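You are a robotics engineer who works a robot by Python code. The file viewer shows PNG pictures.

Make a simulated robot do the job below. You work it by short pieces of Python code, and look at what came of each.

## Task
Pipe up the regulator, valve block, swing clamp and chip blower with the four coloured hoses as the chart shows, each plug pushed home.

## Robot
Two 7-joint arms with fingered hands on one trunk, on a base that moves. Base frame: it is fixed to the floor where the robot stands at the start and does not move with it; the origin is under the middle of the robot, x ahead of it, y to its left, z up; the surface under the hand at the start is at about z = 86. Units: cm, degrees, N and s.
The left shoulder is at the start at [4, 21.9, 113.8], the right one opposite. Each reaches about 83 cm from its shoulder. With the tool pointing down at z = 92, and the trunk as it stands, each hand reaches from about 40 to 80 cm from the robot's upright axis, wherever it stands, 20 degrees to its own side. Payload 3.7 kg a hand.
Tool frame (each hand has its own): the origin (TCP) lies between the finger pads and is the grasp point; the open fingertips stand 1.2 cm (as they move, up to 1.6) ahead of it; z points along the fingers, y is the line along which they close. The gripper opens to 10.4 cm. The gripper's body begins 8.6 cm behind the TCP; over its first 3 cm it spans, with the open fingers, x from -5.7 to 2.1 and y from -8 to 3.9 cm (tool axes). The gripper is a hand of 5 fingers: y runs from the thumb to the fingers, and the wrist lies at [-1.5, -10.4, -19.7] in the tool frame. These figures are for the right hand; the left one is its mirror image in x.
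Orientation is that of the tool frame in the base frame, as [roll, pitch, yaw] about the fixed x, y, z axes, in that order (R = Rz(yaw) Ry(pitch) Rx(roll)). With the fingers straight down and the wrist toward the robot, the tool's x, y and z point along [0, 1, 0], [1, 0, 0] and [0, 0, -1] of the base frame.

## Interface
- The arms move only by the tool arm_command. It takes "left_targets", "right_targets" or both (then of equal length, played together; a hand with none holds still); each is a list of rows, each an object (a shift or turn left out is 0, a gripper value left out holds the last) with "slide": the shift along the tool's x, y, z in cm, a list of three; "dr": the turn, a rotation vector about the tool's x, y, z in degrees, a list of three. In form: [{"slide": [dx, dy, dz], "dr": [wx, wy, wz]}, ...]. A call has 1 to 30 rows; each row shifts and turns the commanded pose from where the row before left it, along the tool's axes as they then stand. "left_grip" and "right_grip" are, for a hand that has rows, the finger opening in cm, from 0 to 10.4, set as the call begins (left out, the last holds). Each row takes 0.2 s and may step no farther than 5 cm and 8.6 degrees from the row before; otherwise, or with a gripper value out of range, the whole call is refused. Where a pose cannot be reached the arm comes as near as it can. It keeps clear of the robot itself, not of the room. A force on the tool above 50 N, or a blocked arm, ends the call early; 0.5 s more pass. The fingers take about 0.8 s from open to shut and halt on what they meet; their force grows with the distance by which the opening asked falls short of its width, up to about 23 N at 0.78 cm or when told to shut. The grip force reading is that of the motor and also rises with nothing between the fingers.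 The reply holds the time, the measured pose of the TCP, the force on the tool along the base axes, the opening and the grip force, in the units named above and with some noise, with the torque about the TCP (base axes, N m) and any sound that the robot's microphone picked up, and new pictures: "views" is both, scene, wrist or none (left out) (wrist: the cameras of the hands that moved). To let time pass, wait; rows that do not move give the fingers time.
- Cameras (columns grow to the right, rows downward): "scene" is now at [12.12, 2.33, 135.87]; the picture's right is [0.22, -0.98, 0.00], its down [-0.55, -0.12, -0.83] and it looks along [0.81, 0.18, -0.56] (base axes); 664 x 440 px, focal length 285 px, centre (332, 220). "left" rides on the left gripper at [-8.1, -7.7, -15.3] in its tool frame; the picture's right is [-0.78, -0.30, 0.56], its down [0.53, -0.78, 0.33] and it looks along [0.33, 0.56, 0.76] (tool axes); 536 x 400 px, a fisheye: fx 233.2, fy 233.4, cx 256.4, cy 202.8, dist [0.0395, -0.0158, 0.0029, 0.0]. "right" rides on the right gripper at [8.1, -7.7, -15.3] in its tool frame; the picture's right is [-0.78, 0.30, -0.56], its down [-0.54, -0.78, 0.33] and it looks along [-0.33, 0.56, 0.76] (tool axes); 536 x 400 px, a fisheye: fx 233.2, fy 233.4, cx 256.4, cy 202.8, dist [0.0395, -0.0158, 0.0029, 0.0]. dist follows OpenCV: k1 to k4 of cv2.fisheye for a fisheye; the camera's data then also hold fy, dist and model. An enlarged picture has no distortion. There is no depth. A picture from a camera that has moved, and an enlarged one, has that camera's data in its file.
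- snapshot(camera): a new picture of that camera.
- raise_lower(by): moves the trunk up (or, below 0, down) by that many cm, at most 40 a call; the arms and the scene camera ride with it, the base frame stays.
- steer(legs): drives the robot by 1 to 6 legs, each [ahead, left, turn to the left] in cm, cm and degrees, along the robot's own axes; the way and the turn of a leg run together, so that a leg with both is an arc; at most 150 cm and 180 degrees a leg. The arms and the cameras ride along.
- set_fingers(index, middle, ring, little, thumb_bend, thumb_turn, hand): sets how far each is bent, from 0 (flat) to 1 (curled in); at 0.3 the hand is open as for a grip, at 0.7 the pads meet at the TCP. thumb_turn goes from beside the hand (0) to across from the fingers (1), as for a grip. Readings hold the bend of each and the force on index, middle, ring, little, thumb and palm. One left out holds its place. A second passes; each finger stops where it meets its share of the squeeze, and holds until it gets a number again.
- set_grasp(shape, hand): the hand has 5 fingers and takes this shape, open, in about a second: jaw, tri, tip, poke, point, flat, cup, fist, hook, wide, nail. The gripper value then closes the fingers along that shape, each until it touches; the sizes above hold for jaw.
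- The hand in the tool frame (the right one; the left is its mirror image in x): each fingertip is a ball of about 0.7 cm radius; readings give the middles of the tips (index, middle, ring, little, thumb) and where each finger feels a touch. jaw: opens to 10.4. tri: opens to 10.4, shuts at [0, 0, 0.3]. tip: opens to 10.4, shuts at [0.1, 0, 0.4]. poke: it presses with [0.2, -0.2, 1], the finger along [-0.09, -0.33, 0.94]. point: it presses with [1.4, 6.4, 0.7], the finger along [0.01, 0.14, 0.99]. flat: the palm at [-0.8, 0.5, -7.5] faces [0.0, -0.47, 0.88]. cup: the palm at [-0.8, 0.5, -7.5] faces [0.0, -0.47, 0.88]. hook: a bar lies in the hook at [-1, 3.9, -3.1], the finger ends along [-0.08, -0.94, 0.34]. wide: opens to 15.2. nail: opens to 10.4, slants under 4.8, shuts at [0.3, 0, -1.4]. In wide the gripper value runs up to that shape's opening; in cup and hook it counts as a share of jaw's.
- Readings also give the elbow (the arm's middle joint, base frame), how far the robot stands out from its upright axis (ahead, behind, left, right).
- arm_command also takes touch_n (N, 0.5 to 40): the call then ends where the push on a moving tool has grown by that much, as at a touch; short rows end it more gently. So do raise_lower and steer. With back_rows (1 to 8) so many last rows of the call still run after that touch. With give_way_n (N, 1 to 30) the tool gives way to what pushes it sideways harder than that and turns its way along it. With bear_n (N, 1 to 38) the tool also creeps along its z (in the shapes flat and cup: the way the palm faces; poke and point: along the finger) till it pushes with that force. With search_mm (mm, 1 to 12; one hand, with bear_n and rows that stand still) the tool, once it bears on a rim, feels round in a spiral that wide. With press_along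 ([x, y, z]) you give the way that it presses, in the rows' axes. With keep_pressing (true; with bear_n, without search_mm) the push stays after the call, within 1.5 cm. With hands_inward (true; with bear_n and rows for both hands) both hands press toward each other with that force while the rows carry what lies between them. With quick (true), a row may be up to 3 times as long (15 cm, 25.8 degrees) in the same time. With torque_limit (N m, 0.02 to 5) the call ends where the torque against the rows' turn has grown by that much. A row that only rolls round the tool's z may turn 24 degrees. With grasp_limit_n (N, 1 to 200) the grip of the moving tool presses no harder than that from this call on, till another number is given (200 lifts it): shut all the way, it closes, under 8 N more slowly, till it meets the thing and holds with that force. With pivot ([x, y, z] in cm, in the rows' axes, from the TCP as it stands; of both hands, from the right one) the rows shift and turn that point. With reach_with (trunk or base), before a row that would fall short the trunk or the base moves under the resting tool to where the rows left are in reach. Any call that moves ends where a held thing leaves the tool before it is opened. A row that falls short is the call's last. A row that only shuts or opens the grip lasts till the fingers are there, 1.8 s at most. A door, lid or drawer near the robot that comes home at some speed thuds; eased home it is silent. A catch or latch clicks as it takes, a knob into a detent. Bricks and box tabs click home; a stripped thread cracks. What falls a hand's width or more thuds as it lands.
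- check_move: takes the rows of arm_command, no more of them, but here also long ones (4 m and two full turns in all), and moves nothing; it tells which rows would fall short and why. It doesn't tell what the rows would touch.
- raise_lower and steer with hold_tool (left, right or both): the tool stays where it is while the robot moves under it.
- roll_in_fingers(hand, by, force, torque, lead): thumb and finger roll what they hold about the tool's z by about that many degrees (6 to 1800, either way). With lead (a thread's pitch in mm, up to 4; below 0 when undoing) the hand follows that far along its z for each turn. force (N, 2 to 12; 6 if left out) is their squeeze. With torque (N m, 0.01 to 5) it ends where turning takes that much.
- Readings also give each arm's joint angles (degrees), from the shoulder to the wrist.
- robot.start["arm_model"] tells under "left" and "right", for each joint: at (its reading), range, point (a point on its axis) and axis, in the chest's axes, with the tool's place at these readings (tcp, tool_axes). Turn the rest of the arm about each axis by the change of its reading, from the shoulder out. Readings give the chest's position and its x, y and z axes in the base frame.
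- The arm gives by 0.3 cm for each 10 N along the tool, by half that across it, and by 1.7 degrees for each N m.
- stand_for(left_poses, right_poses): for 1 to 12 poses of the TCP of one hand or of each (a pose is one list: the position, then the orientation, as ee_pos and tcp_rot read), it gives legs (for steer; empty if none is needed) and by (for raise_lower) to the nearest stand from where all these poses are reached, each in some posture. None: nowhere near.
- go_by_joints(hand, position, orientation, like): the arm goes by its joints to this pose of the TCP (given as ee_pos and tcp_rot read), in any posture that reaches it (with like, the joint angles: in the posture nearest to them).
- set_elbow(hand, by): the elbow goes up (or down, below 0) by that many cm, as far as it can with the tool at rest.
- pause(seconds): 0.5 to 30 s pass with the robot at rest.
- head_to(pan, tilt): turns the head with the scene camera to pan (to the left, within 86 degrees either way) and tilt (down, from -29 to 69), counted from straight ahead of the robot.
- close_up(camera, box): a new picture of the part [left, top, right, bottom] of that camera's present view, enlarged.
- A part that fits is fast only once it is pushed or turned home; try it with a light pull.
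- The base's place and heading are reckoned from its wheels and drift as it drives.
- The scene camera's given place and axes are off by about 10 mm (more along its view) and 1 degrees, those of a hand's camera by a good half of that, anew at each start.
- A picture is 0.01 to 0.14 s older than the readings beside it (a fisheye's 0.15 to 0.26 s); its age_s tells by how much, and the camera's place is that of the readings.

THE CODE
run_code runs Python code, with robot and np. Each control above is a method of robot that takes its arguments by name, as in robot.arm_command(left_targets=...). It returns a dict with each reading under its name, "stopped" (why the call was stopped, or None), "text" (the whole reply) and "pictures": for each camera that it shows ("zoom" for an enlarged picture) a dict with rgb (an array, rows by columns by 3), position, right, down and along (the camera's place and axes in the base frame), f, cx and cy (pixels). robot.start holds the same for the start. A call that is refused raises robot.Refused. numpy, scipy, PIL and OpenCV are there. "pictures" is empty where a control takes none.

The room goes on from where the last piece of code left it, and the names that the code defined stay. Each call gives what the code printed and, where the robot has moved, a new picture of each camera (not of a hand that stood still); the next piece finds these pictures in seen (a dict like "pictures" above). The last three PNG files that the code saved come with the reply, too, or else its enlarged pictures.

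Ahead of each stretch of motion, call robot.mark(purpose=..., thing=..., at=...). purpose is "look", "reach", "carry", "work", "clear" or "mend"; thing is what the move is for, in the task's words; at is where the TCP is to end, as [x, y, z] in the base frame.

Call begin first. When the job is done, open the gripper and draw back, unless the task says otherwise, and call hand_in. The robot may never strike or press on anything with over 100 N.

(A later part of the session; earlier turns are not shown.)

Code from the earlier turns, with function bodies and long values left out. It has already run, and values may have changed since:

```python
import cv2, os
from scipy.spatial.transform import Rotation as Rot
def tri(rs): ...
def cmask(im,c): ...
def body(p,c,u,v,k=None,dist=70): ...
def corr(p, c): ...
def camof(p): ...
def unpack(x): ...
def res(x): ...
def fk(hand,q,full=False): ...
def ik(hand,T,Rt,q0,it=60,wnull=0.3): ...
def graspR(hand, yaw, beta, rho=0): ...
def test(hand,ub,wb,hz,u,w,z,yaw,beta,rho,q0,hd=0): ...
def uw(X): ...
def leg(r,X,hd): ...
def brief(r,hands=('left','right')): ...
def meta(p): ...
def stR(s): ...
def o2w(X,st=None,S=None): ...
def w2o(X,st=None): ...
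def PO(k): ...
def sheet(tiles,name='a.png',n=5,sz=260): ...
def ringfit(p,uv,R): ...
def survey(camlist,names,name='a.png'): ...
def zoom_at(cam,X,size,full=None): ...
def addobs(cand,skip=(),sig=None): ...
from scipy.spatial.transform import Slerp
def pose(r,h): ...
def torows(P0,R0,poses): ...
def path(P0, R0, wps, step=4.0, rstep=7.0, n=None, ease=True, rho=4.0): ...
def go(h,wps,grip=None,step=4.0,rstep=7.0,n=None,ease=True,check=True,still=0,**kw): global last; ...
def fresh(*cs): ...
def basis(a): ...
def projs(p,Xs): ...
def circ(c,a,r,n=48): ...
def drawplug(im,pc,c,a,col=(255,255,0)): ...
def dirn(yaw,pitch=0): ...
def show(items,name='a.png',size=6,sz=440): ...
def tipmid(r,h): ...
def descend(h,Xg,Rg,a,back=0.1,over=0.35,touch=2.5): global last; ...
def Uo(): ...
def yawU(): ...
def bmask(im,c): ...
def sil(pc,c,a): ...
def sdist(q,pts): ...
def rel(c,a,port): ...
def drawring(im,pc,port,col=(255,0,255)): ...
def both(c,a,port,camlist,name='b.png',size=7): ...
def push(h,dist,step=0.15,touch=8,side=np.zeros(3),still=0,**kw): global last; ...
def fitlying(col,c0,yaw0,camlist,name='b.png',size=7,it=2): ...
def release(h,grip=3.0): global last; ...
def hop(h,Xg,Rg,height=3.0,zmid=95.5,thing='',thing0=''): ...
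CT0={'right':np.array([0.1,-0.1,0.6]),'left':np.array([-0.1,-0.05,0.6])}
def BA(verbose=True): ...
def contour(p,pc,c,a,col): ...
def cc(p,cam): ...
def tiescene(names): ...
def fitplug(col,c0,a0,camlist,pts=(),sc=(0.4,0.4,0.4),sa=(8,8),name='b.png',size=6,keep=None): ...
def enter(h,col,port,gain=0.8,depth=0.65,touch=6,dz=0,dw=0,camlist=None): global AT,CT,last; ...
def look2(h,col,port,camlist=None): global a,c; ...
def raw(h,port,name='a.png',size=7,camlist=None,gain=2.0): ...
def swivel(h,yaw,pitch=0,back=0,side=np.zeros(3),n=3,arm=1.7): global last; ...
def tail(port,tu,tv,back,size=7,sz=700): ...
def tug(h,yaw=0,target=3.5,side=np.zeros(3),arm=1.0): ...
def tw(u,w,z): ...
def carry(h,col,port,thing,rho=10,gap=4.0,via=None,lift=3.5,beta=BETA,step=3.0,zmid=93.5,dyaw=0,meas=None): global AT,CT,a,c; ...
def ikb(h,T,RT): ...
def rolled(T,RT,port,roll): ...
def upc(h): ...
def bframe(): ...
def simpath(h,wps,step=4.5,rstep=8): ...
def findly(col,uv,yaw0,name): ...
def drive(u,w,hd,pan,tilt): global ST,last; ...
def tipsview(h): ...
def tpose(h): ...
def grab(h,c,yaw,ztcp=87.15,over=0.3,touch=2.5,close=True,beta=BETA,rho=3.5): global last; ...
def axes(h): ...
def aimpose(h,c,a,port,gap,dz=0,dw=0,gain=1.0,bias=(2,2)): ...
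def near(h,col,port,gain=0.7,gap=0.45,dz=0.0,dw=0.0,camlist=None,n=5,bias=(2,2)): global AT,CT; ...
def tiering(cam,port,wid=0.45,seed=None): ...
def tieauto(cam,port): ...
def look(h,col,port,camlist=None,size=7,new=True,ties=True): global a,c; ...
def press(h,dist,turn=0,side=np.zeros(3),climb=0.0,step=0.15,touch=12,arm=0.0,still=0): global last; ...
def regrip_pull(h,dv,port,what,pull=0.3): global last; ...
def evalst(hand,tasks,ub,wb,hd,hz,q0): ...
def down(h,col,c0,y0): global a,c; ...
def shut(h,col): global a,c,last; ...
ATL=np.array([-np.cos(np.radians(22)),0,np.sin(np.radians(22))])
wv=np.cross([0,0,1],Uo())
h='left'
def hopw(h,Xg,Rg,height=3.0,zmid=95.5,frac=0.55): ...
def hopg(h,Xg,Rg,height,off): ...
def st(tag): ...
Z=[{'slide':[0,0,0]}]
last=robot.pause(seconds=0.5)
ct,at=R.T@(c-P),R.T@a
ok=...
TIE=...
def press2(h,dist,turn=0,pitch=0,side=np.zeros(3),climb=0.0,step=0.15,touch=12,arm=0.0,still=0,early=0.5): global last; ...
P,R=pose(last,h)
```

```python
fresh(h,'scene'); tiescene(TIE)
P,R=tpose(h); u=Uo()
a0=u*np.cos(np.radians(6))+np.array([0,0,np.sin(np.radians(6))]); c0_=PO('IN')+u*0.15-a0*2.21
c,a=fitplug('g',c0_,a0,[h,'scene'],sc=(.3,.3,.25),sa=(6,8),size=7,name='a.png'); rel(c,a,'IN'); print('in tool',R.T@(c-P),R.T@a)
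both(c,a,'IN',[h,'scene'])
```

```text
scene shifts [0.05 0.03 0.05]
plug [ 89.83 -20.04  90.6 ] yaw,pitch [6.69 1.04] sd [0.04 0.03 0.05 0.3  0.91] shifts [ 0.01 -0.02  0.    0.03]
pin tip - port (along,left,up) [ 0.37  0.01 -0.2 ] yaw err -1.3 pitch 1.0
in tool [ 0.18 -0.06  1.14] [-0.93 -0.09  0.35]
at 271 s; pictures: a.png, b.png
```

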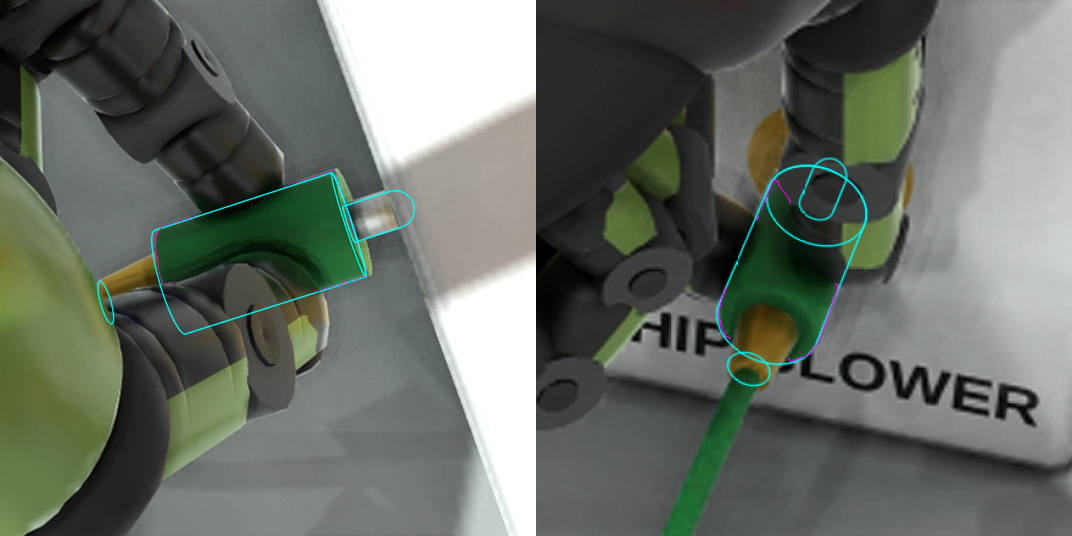

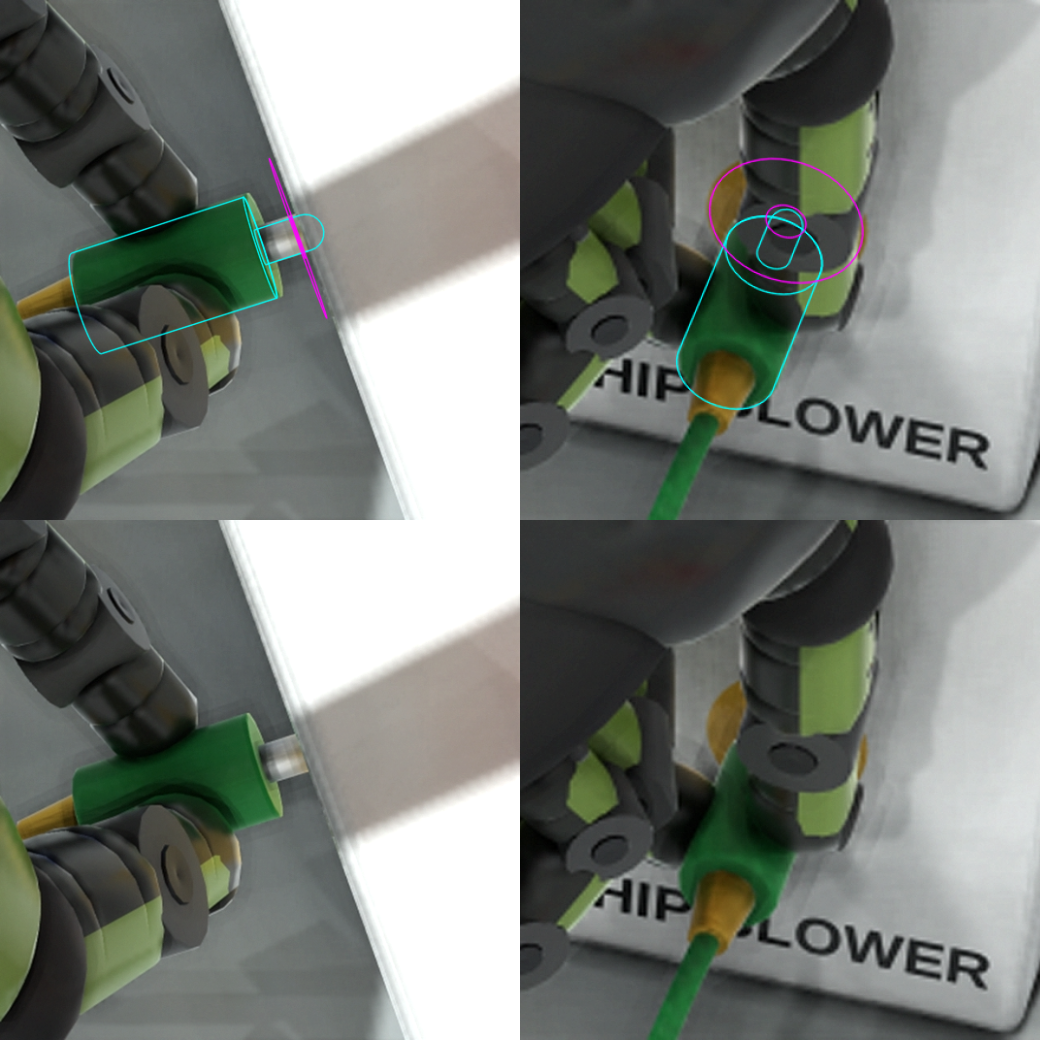

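```python
u,y,up=axes(h)
press2(h,1.15,turn=5,arm=1.2,side=up*0.16,climb=0.07,touch=10)
raw('left','IN',gain=1.5)
```

```text
t 273.2 stopped stopped in row 7 (left hand): the force on the tool changed by as much as was asked; the commanded pose now lies on the row's line, as far along as the tool got base [24.54, -43.0, 8.2] chest [25.06, -43.23, 121.92]
left [89.89, -19.39, 92.04] [-155.1, 16.6, -156.5] F [0.6, 4.0, 3.8] T [-0.03, -0.03, 0.01] w 0.51 gf 5.1 q [66.5, 4.2, -46.1, 43.5, 23.5, -93.2, 131.5]
   tips [[-0.15, 0.39, 0.4], [0.89, -0.27, -5.77], [2.5, -0.5, -6.54], [3.68, -0.55, -7.04], [0.12, -0.59, 0.13]] ff [0.0, 0.0, 0.1, 0.0, 0.1, 0.0]
  >> left joints allow a turn about the tool's z of: [190.0, -10.0]
  >> stopped in row 7 (left hand): the force on the tool changed by as much as was asked; the commanded pose now lies on the row's line, as far along as the tool got
went (u,index,up) [ 0.53 -0.06  0.59] F [1.15 1.97 5.06]
at 273 s; pictures: scene, left, a.png
```

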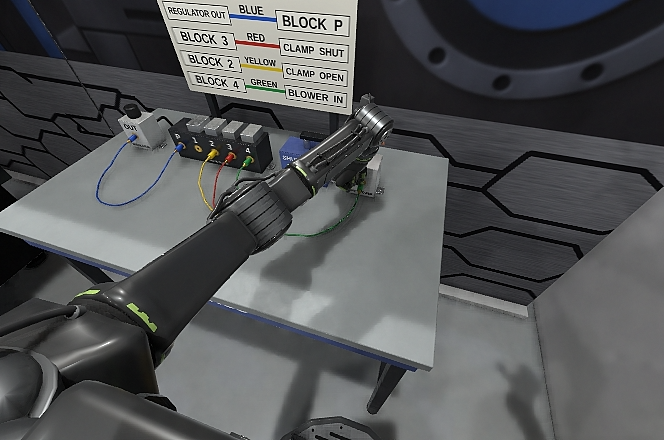

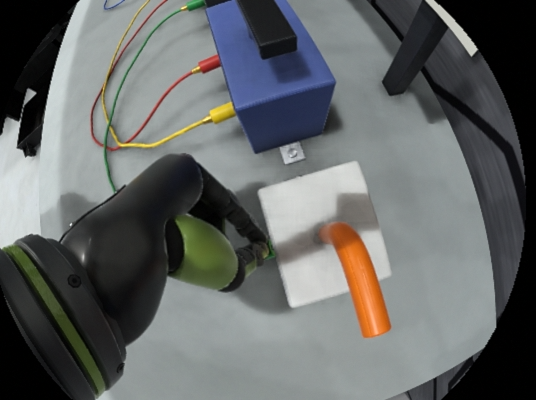

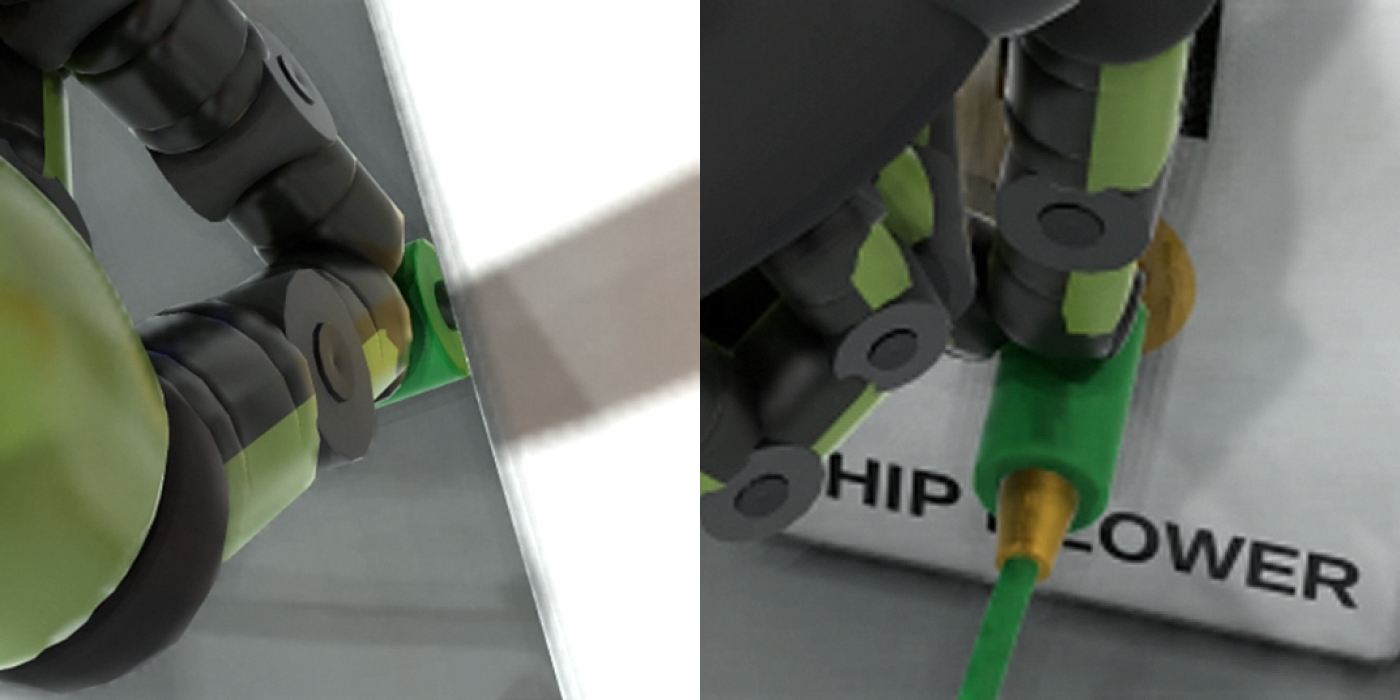

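```python
fresh(h,'scene'); tiescene(TIE)
P,R=tpose(h); u=Uo()
a0=u*np.cos(np.radians(16))+np.array([0,0,np.sin(np.radians(16))]); c0_=PO('IN')+a0*0.55-a0*2.21
c,a=fitplug('g',c0_,a0,[h,'scene'],sc=(.2,.2,.2),sa=(8,10),size=7,name='a.png'); rel(c,a,'IN'); print('in tool',R.T@(c-P),R.T@a)
both(c,a,'IN',[h,'scene'])
print(PO('IN'),c,a,P,pose(last,h)[0])
```

```text
scene shifts [0.04 0.03 0.04]
plug [ 89.95 -20.22  90.48] yaw,pitch [12.7   9.18] sd [0.04 0.03 0.06 0.36 2.13] shifts [-0.02 -0.03  0.04  0.01]
pin tip - port (along,left,up) [ 0.44  0.05 -0.01] yaw err 4.7 pitch 9.2
in tool [ 0.8  -0.25  1.52] [-0.97 -0.12  0.19]
[ 91.66 -19.85  90.84] [ 89.95 -20.22  90.48] [0.96 0.22 0.16] [ 89.98 -19.27  91.93] [ 89.89 -19.39  92.04]
at 273 s; pictures: a.png, b.png
```

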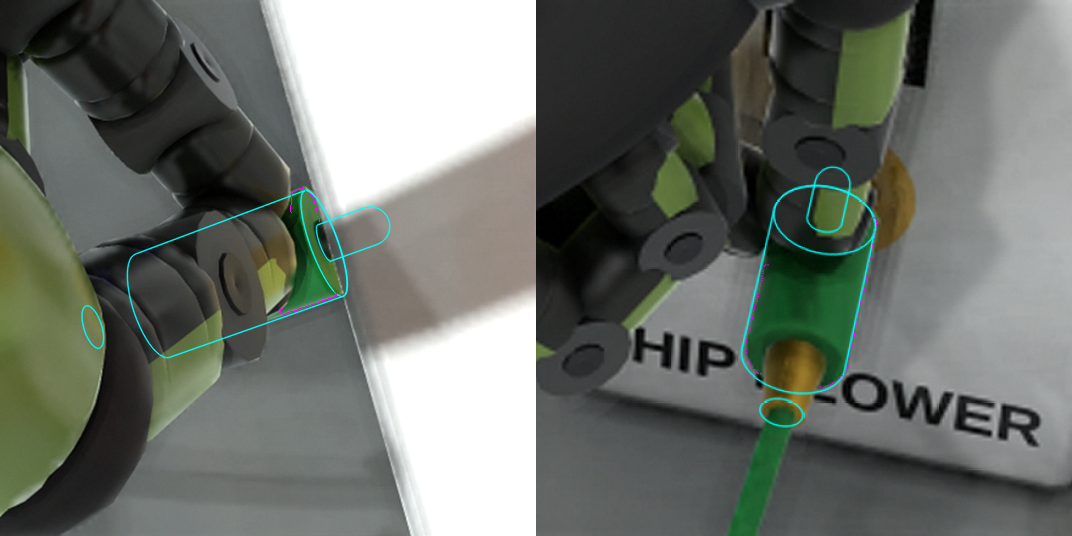

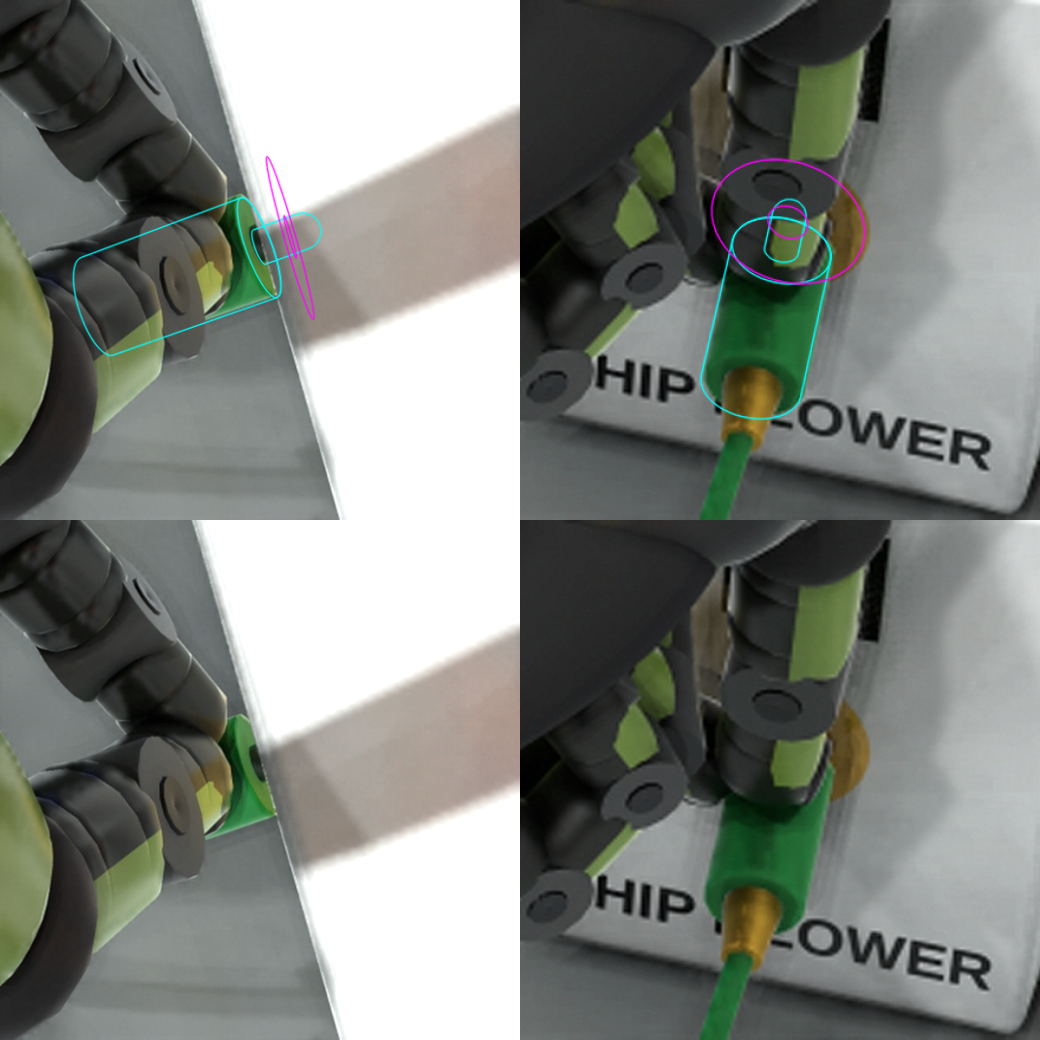

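```python
P0,R0=pose(last,h); Pc,Rc=tpose(h); u,y,up=axes(h)
# new orientation: turned back 5 deg about the hand's up axis, leaned 8 deg more about the pinch axis
D=Rot.from_rotvec(-y*np.radians(8)).as_matrix()@Rot.from_rotvec(np.cross(u,y)*np.radians(-5)).as_matrix()
R1=D@R0; print('plug axis in new tool',R1.T@a,' port axis',R1.T@u)
T=c-R1@np.array([-0.08,0.0,0.55])+(P0-Pc); print(T-P0, R0.T@(T-P0))
robot.mark(purpose='mend',thing='new pinch on the green plug that hangs cocked in blower port IN',at=[float(v) for v in T])
sl=Slerp([0,1],Rot.from_matrix(np.array([R0,R1])))
ps=[(P0+up*0.1,R0)]+[(P0+(T-P0)*f,sl(f).as_matrix()) for f in (0.3,0.7,1.0)]
last=robot.arm_command(left_targets=torows(P0,R0,ps),left_grip=2.5); brief(last,(h,))
fresh(h,'scene'); tiescene(TIE); P,R=tpose(h)
c,a=fitplug('g',c,a,[h,'scene'],sc=(.2,.2,.2),sa=(8,10),size=7,name='a.png'); rel(c,a,'IN'); print('in tool',R.T@(c-P),R.T@a)
both(c,a,'IN',[h,'scene'])
```

```text
plug axis in new tool [-0.94 -0.03  0.33]  port axis [-0.87 -0.04  0.49]
[-0.39 -0.83 -1.04] [ 0.96 -0.21  0.99]
t 276.1 stopped None base [24.52, -43.0, 8.2] chest [25.11, -43.22, 121.89]
left [89.44, -20.51, 90.73] [-152.8, 25.4, -157.1] F [-0.2, 0.3, 0.8] T [0.02, 0.0, 0.04] w 2.37 gf 0.0 q [58.4, 8.8, -47.6, 59.3, 18.6, -90.4, 138.6]
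   tips [[-0.09, 1.92, 0.47], [0.85, -0.42, -4.73], [2.47, -0.73, -5.63], [3.61, -0.78, -6.15], [-0.06, -2.05, 0.37]] ff [0.0, 0.0, 0.0, 0.0, 0.1, 0.0]
  >> left joints allow a turn about the tool's z of: [200.0, -50.0]
scene shifts [0.04 0.03 0.05]
plug [ 90.17 -20.03  90.44] yaw,pitch [11.09  9.43] sd [0.04 0.03 0.05 0.32 1.18] shifts [ 0.01 -0.09  0.06  0.06]
pin tip - port (along,left,up) [ 0.68  0.14 -0.04] yaw err 3.1 pitch 9.4
in tool [-0.38  0.23  0.41] [-0.94 -0.06  0.33]
at 276 s; pictures: scene, left, a.png, b.png
```

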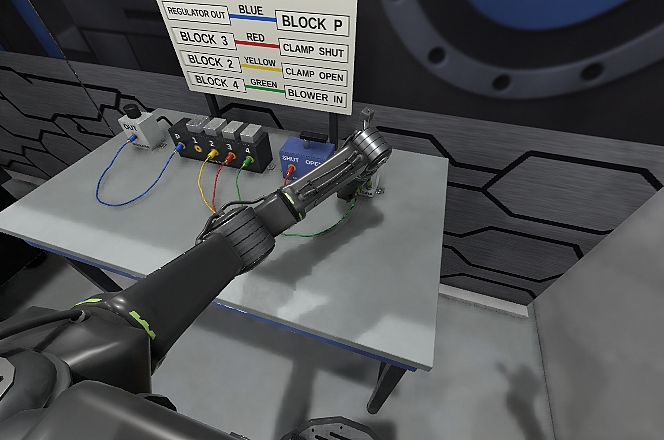

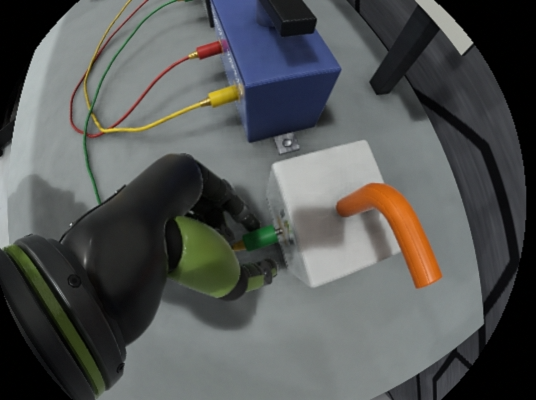

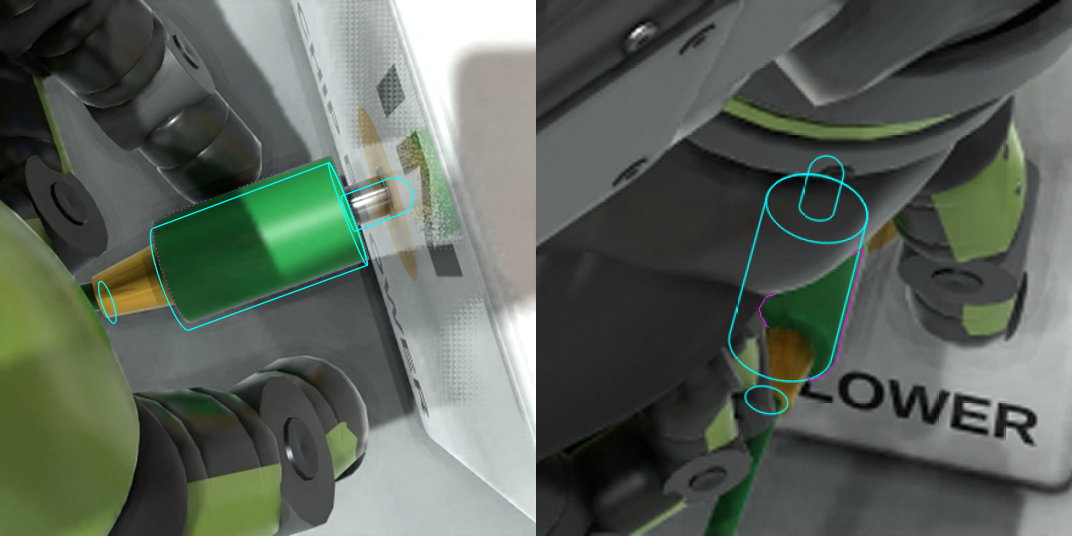

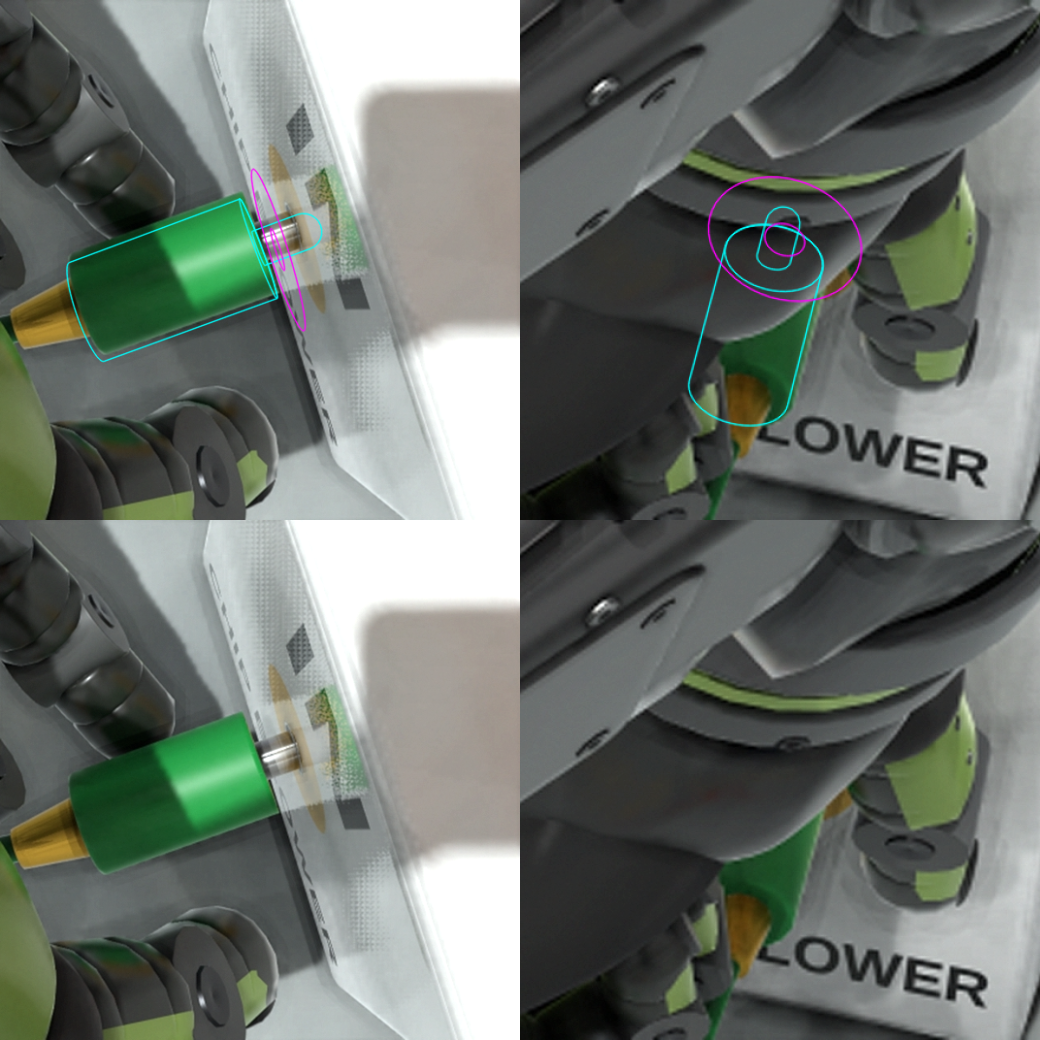

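```python
last=robot.arm_command(left_targets=[{'slide':[-0.17,0.2,-0.06]}]); st('centre')
last=robot.arm_command(left_targets=Z*3,left_grip=0.0); brief(last,(h,))
raw('left','IN',gain=1.5)
```

```text
centre t 276.7 pos [89.51, -20.17, 90.75] w 2.37 gf 0.1 ff 0.0 0.1 None None
t 278.4 stopped None base [24.51, -43.0, 8.2] chest [25.08, -43.21, 121.89]
left [89.53, -20.27, 90.73] [-152.7, 25.3, -157.0] F [-1.6, -0.4, 0.6] T [0.0, 0.05, 0.02] w 0.72 gf 14.8 q [58.5, 9.0, -47.4, 59.1, 18.7, -90.3, 138.3]
   tips [[-0.2, 1.11, 0.43], [0.77, -0.31, -5.57], [2.57, -0.72, -6.31], [3.64, -0.83, -6.75], [-0.02, -1.1, 0.29]] ff [9.4, 0.0, 0.0, 0.0, 8.7, 0.1]
  >> left_mean force: [-0.53, 0.15, 0.06]
  >> left_touch: [[-0.22, 0.78, 0.14], -, -, -, [-0.05, -0.57, 0.01]]
  >> right_mean force: [-0.29, 0.01, -0.03]
  >> left joints allow a turn about the tool's z of: [200.0, -50.0]
at 278 s; pictures: scene, left, a.png
```

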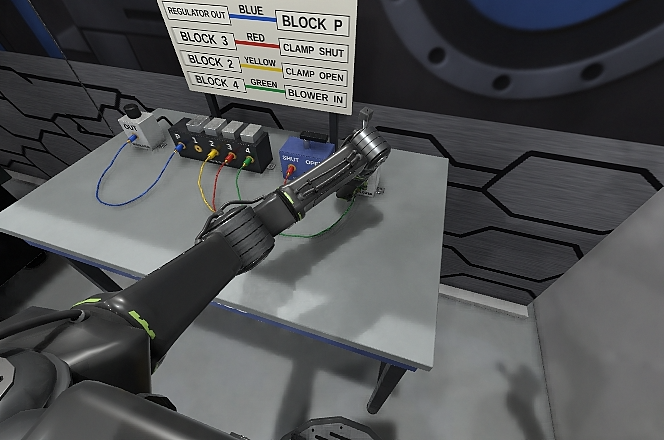

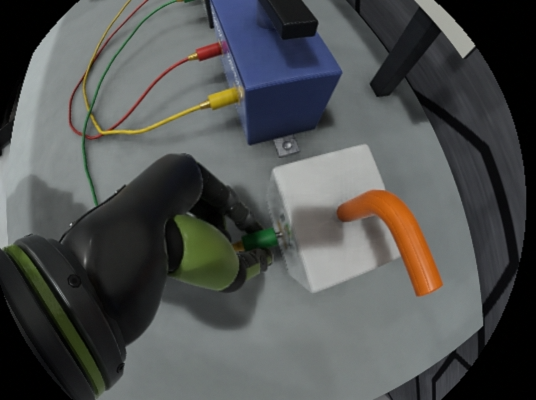

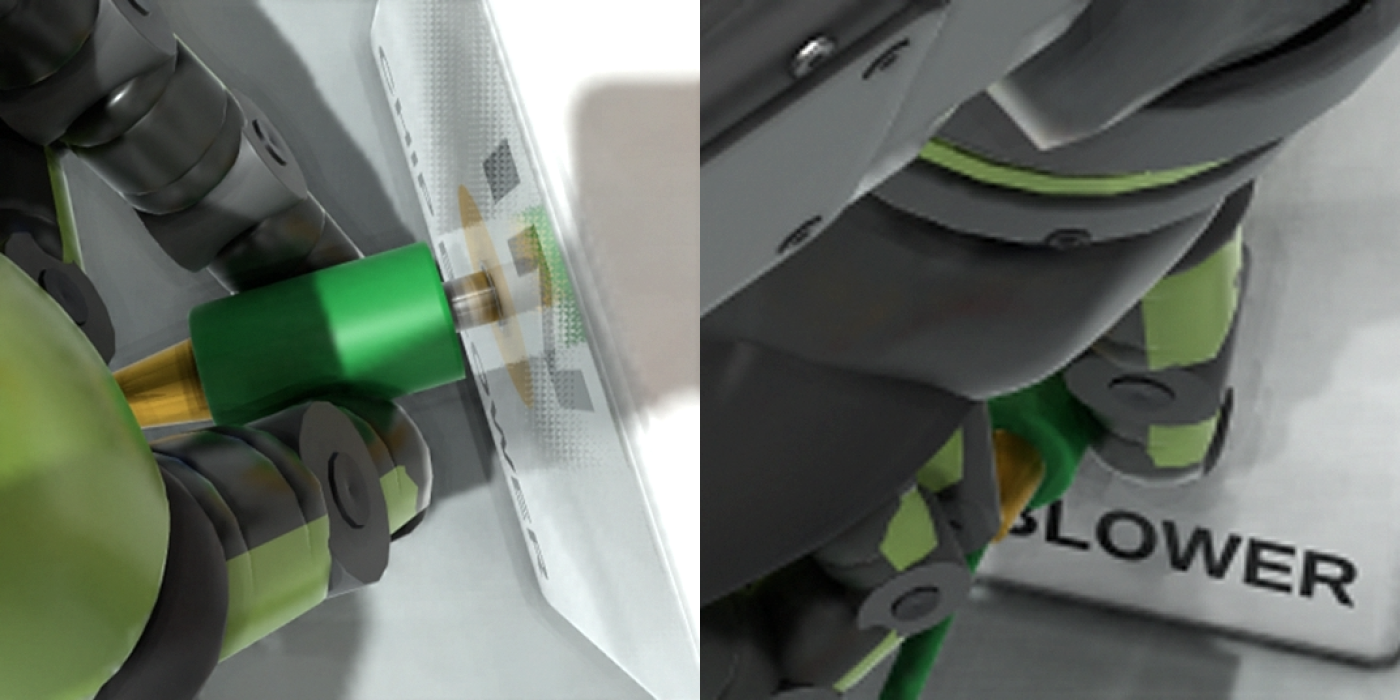

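```python
last=robot.pause(seconds=0.5); brief(last,(h,))
fresh(h,'scene'); tiescene(TIE); tieauto(h,'IN'); P,R=tpose(h); u=Uo()
a0=u.copy(); c0_=PO('IN')+a0*0.35-a0*2.21
c,a=fitplug('g',c0_,a0,[h],sc=(.3,.3,.15),sa=(8,10),size=7,name='a.png'); rel(c,a,'IN'); print('in tool',R.T@(c-P),R.T@a)
both(c,a,'IN',[h,'scene'])
```

```text
t 278.9 stopped None base [24.52, -43.0, 8.2] chest [25.1, -43.2, 121.89]
left [89.57, -20.28, 90.72] [-152.7, 25.3, -157.0] F [-1.7, -0.5, 0.3] T [-0.02, 0.01, 0.01] w 0.91 gf 9.9 q [58.5, 9.0, -47.4, 59.0, 18.7, -90.3, 138.3]
   tips [[-0.12, 0.99, 0.43], [0.86, -0.18, -5.89], [2.47, -0.47, -6.51], [3.72, -0.58, -6.99], [-0.02, -1.08, 0.29]] ff [9.8, 0.1, 0.0, 0.1, 8.7, 0.0]
  >> left_mean force: [-1.75, 0.79, -0.22]
  >> left_touch: [[-0.14, 0.67, 0.22], -, -, -, [-0.18, -0.56, 0.1]]
  >> right_mean force: [0.03, 0.14, 0.5]
scene shifts [0.04 0.03 0.05]
ring shift left [-0.02  0.04 -0.  ] extent ratio 0.97
plug [ 89.94 -20.06  90.95] yaw,pitch [7.57 2.39] sd [0.04 0.04 0.05 0.44 1.55] shifts [ 0. -0.]
pin tip - port (along,left,up) [0.48 0.01 0.2 ] yaw err -0.5 pitch 2.4
in tool [-0.47 -0.1  -0.14] [-0.89 -0.06  0.45]
at 279 s; pictures: scene, a.png, b.png
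```

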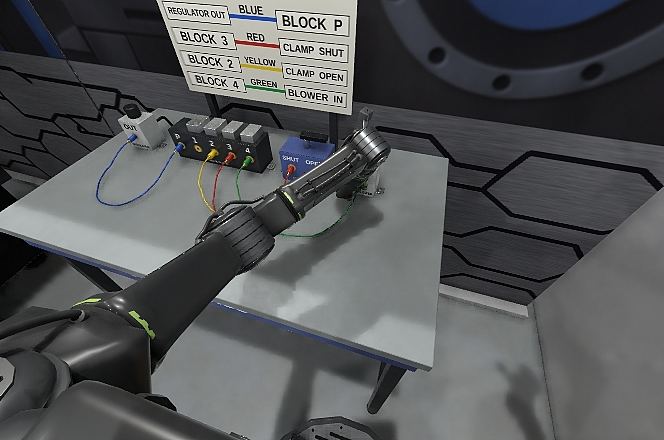

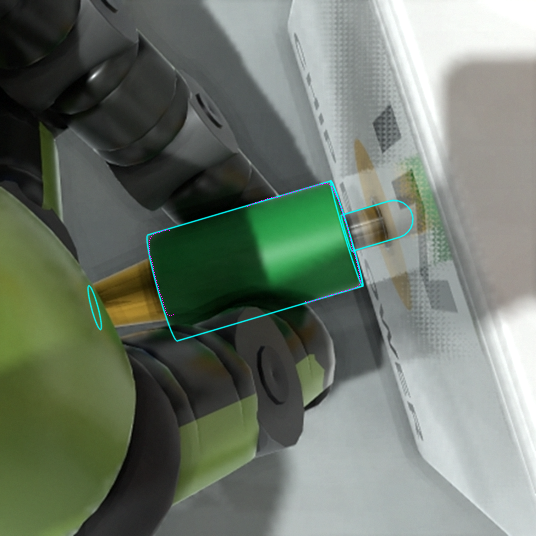

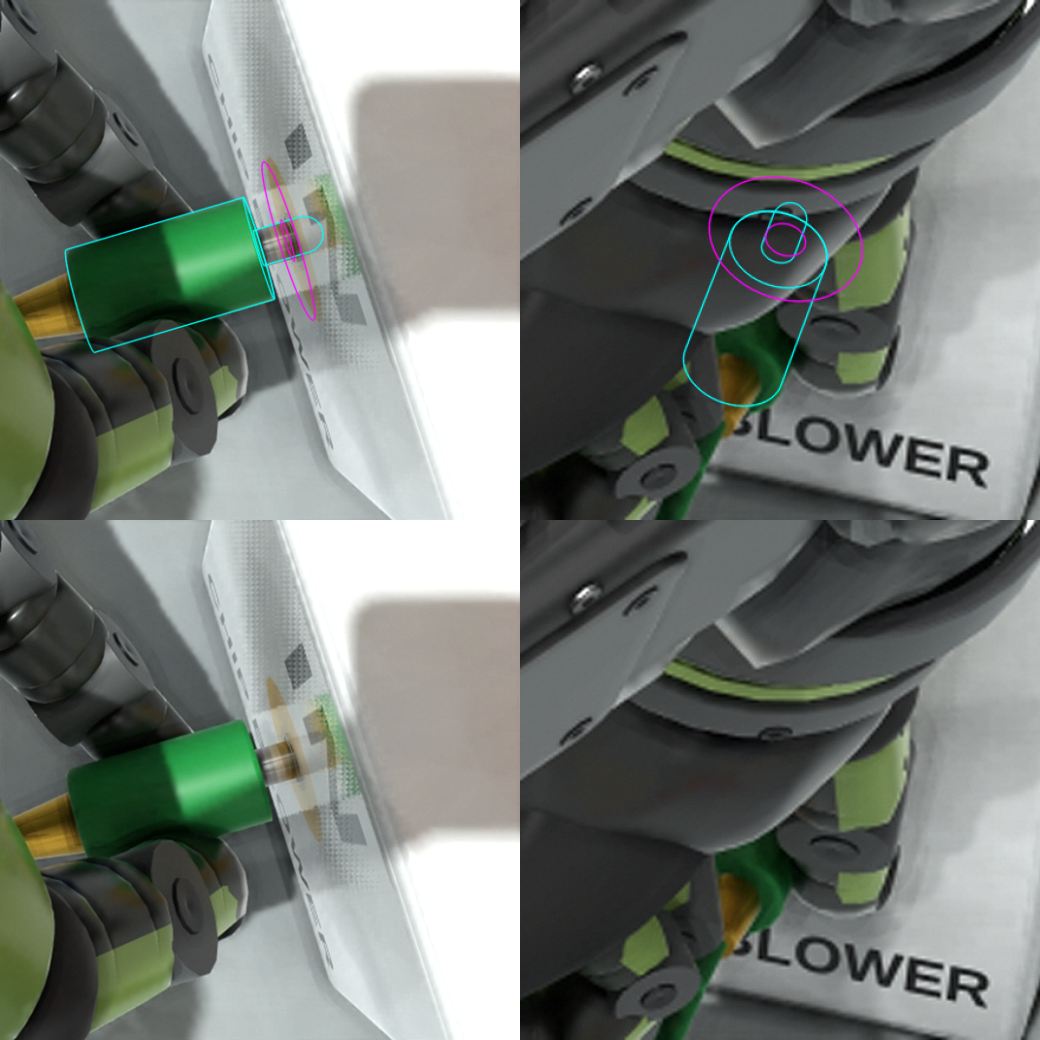

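```python
P,R=pose(last,h)
robot.mark(purpose='work',thing='right plug of the green hose home in blower port IN',at=[float(v) for v in P+Uo()*0.6])
press2(h,1.2,turn=4,arm=1.2,climb=0.0,step=0.13,touch=12)
raw('left','IN',gain=1.5)
```

```text
t 281.6 stopped stopped in row 10 (left hand): the force on the tool changed by as much as was asked; the commanded pose now lies on the row's line, as far along as the tool got base [24.54, -43.0, 8.1] chest [25.15, -43.24, 121.89]
left [90.2, -20.33, 90.24] [-153.3, 23.4, -153.6] F [-2.2, -0.4, -0.4] T [-0.01, 0.01, 0.04] w 0.54 gf 23.3 q [60.7, 5.6, -46.9, 51.7, 18.1, -90.3, 139.6]
   tips [[-0.17, 0.65, 0.26], [0.86, -0.18, -5.89], [2.45, -0.39, -6.7], [3.78, -0.6, -7.06], [0.09, -0.58, 0.18]] ff [18.6, 0.0, 0.0, 0.0, 18.1, 0.0]
  >> left_touch: [[-0.37, 0.64, -0.47], -, -, -, [0.0, -0.46, -0.62]]
  >> left joints allow a turn about the tool's z of: [200.0, -30.0]
  >> stopped in row 10 (left hand): the force on the tool changed by as much as was asked; the commanded pose now lies on the row's line, as far along as the tool got
went (u,index,up) [ 0.62  0.07 -0.49] F [-2.23  0.09 -0.4 ]
at 282 s; pictures: scene, left, a.png
```

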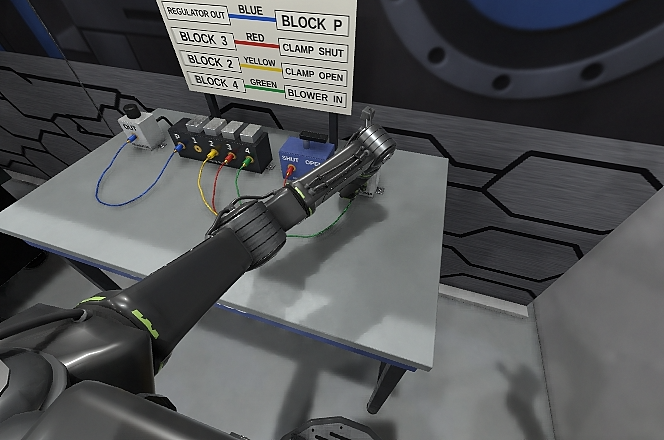

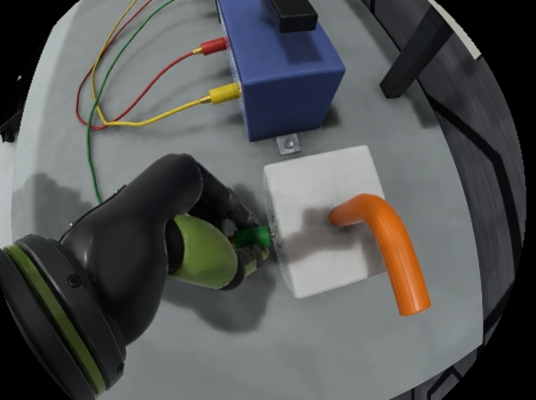

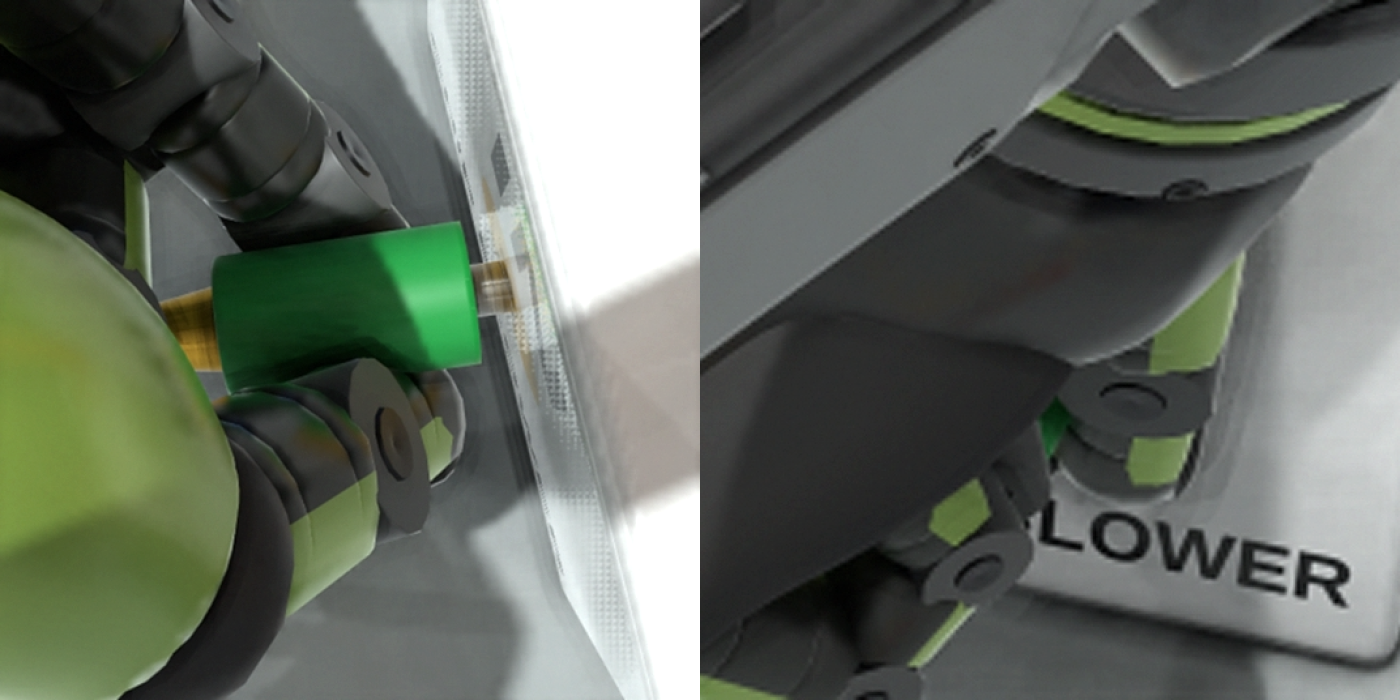

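```python
fresh(h,'scene'); tiescene(TIE); tieauto(h,'IN'); P,R=tpose(h); u=Uo()
a0=u.copy(); a0[2]=-0.08; a0/=np.linalg.norm(a0); c0_=PO('IN')+a0*0.45-a0*2.21
c,a=fitplug('g',c0_,a0,[h],sc=(.3,.3,.2),sa=(8,10),size=6,name='a.png'); rel(c,a,'IN'); print('in tool',R.T@(c-P),R.T@a)
p=zoom_at(h,c+a*0.6,5); im=cv2.convertScaleAbs(p['rgb'],alpha=1.6)
p2=zoom_at('scene',c,9); im2=cv2.convertScaleAbs(p2['rgb'],alpha=2.0)
sheet([im,im2],'b.png',2,800)
```

```text
scene shifts [0.05 0.03 0.05]
ring shift left [-0.08 -0.13 -0.01] extent ratio 0.94
plug [ 90.1  -19.93  91.28] yaw,pitch [ 3.63 -0.8 ] sd [0.04 0.04 0.06 0.48 1.52] shifts [ 0.   -0.01]
pin tip - port (along,left,up) [ 0.65 -0.04  0.4 ] yaw err -4.4 pitch -0.8
in tool [-0.46  0.03 -1.  ] [-0.84 -0.18  0.51]
at 282 s; pictures: a.png, b.png
```

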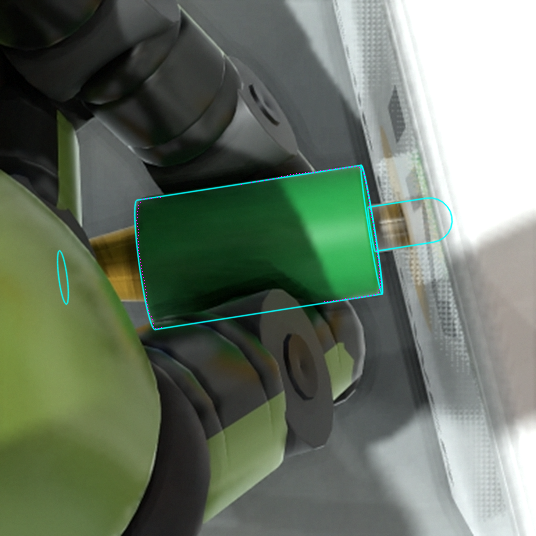

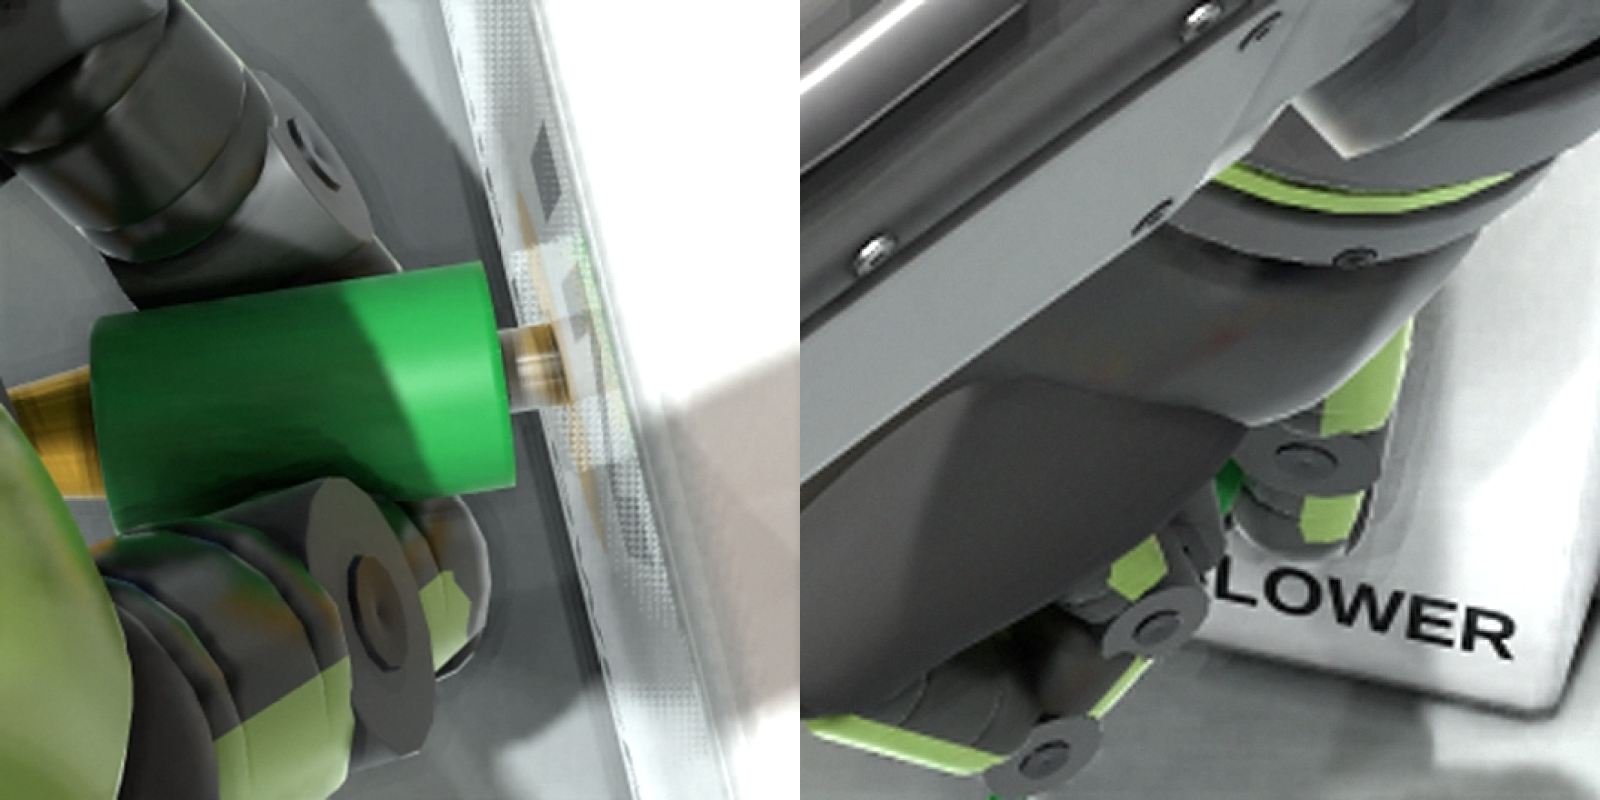

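```python
swivel('left',2.5,back=0.0,side=-0.10*wv,n=2)
fresh(h); tieauto(h,'IN'); P,R=tpose(h)
c,a=fitplug('g',c,a,[h],sc=(.3,.3,.2),sa=(8,10),size=6,name='a.png'); rel(c,a,'IN'); print('in tool',R.T@(c-P),R.T@a)
```

```text
t 282.5 stopped None base [24.52, -43.0, 8.2] chest [25.14, -43.2, 121.89]
left [90.21, -20.3, 90.26] [-153.5, 23.7, -151.5] F [-1.1, 1.6, -0.5] T [-0.03, 0.02, 0.08] w 0.52 gf 10.6 q [61.1, 4.6, -46.8, 50.5, 17.1, -90.8, 141.6]
   tips [[-0.11, 0.69, 0.33], [0.86, -0.18, -5.89], [2.45, -0.39, -6.7], [3.78, -0.6, -7.06], [0.09, -0.58, 0.18]] ff [14.2, 0.0, 0.1, 0.0, 13.2, 0.1]
  >> left_touch: [[-0.2, 0.85, -0.49], -, -, -, [0.07, -0.38, -0.65]]
  >> left joints allow a turn about the tool's z of: [210.0, -30.0]
F [-0.87  1.74 -0.5 ]
ring shift left [-0.11 -0.02 -0.01] extent ratio 0.93
plug [ 90.12 -19.95  91.29] yaw,pitch [ 3.68 -0.33] sd [0.04 0.04 0.06 0.59 1.62] shifts [-0. -0.]
pin tip - port (along,left,up) [ 0.66 -0.05  0.44] yaw err -4.4 pitch -0.3
in tool [-0.5   0.01 -1.  ] [-0.83 -0.21  0.52]
at 283 s; pictures: scene, a.png
```

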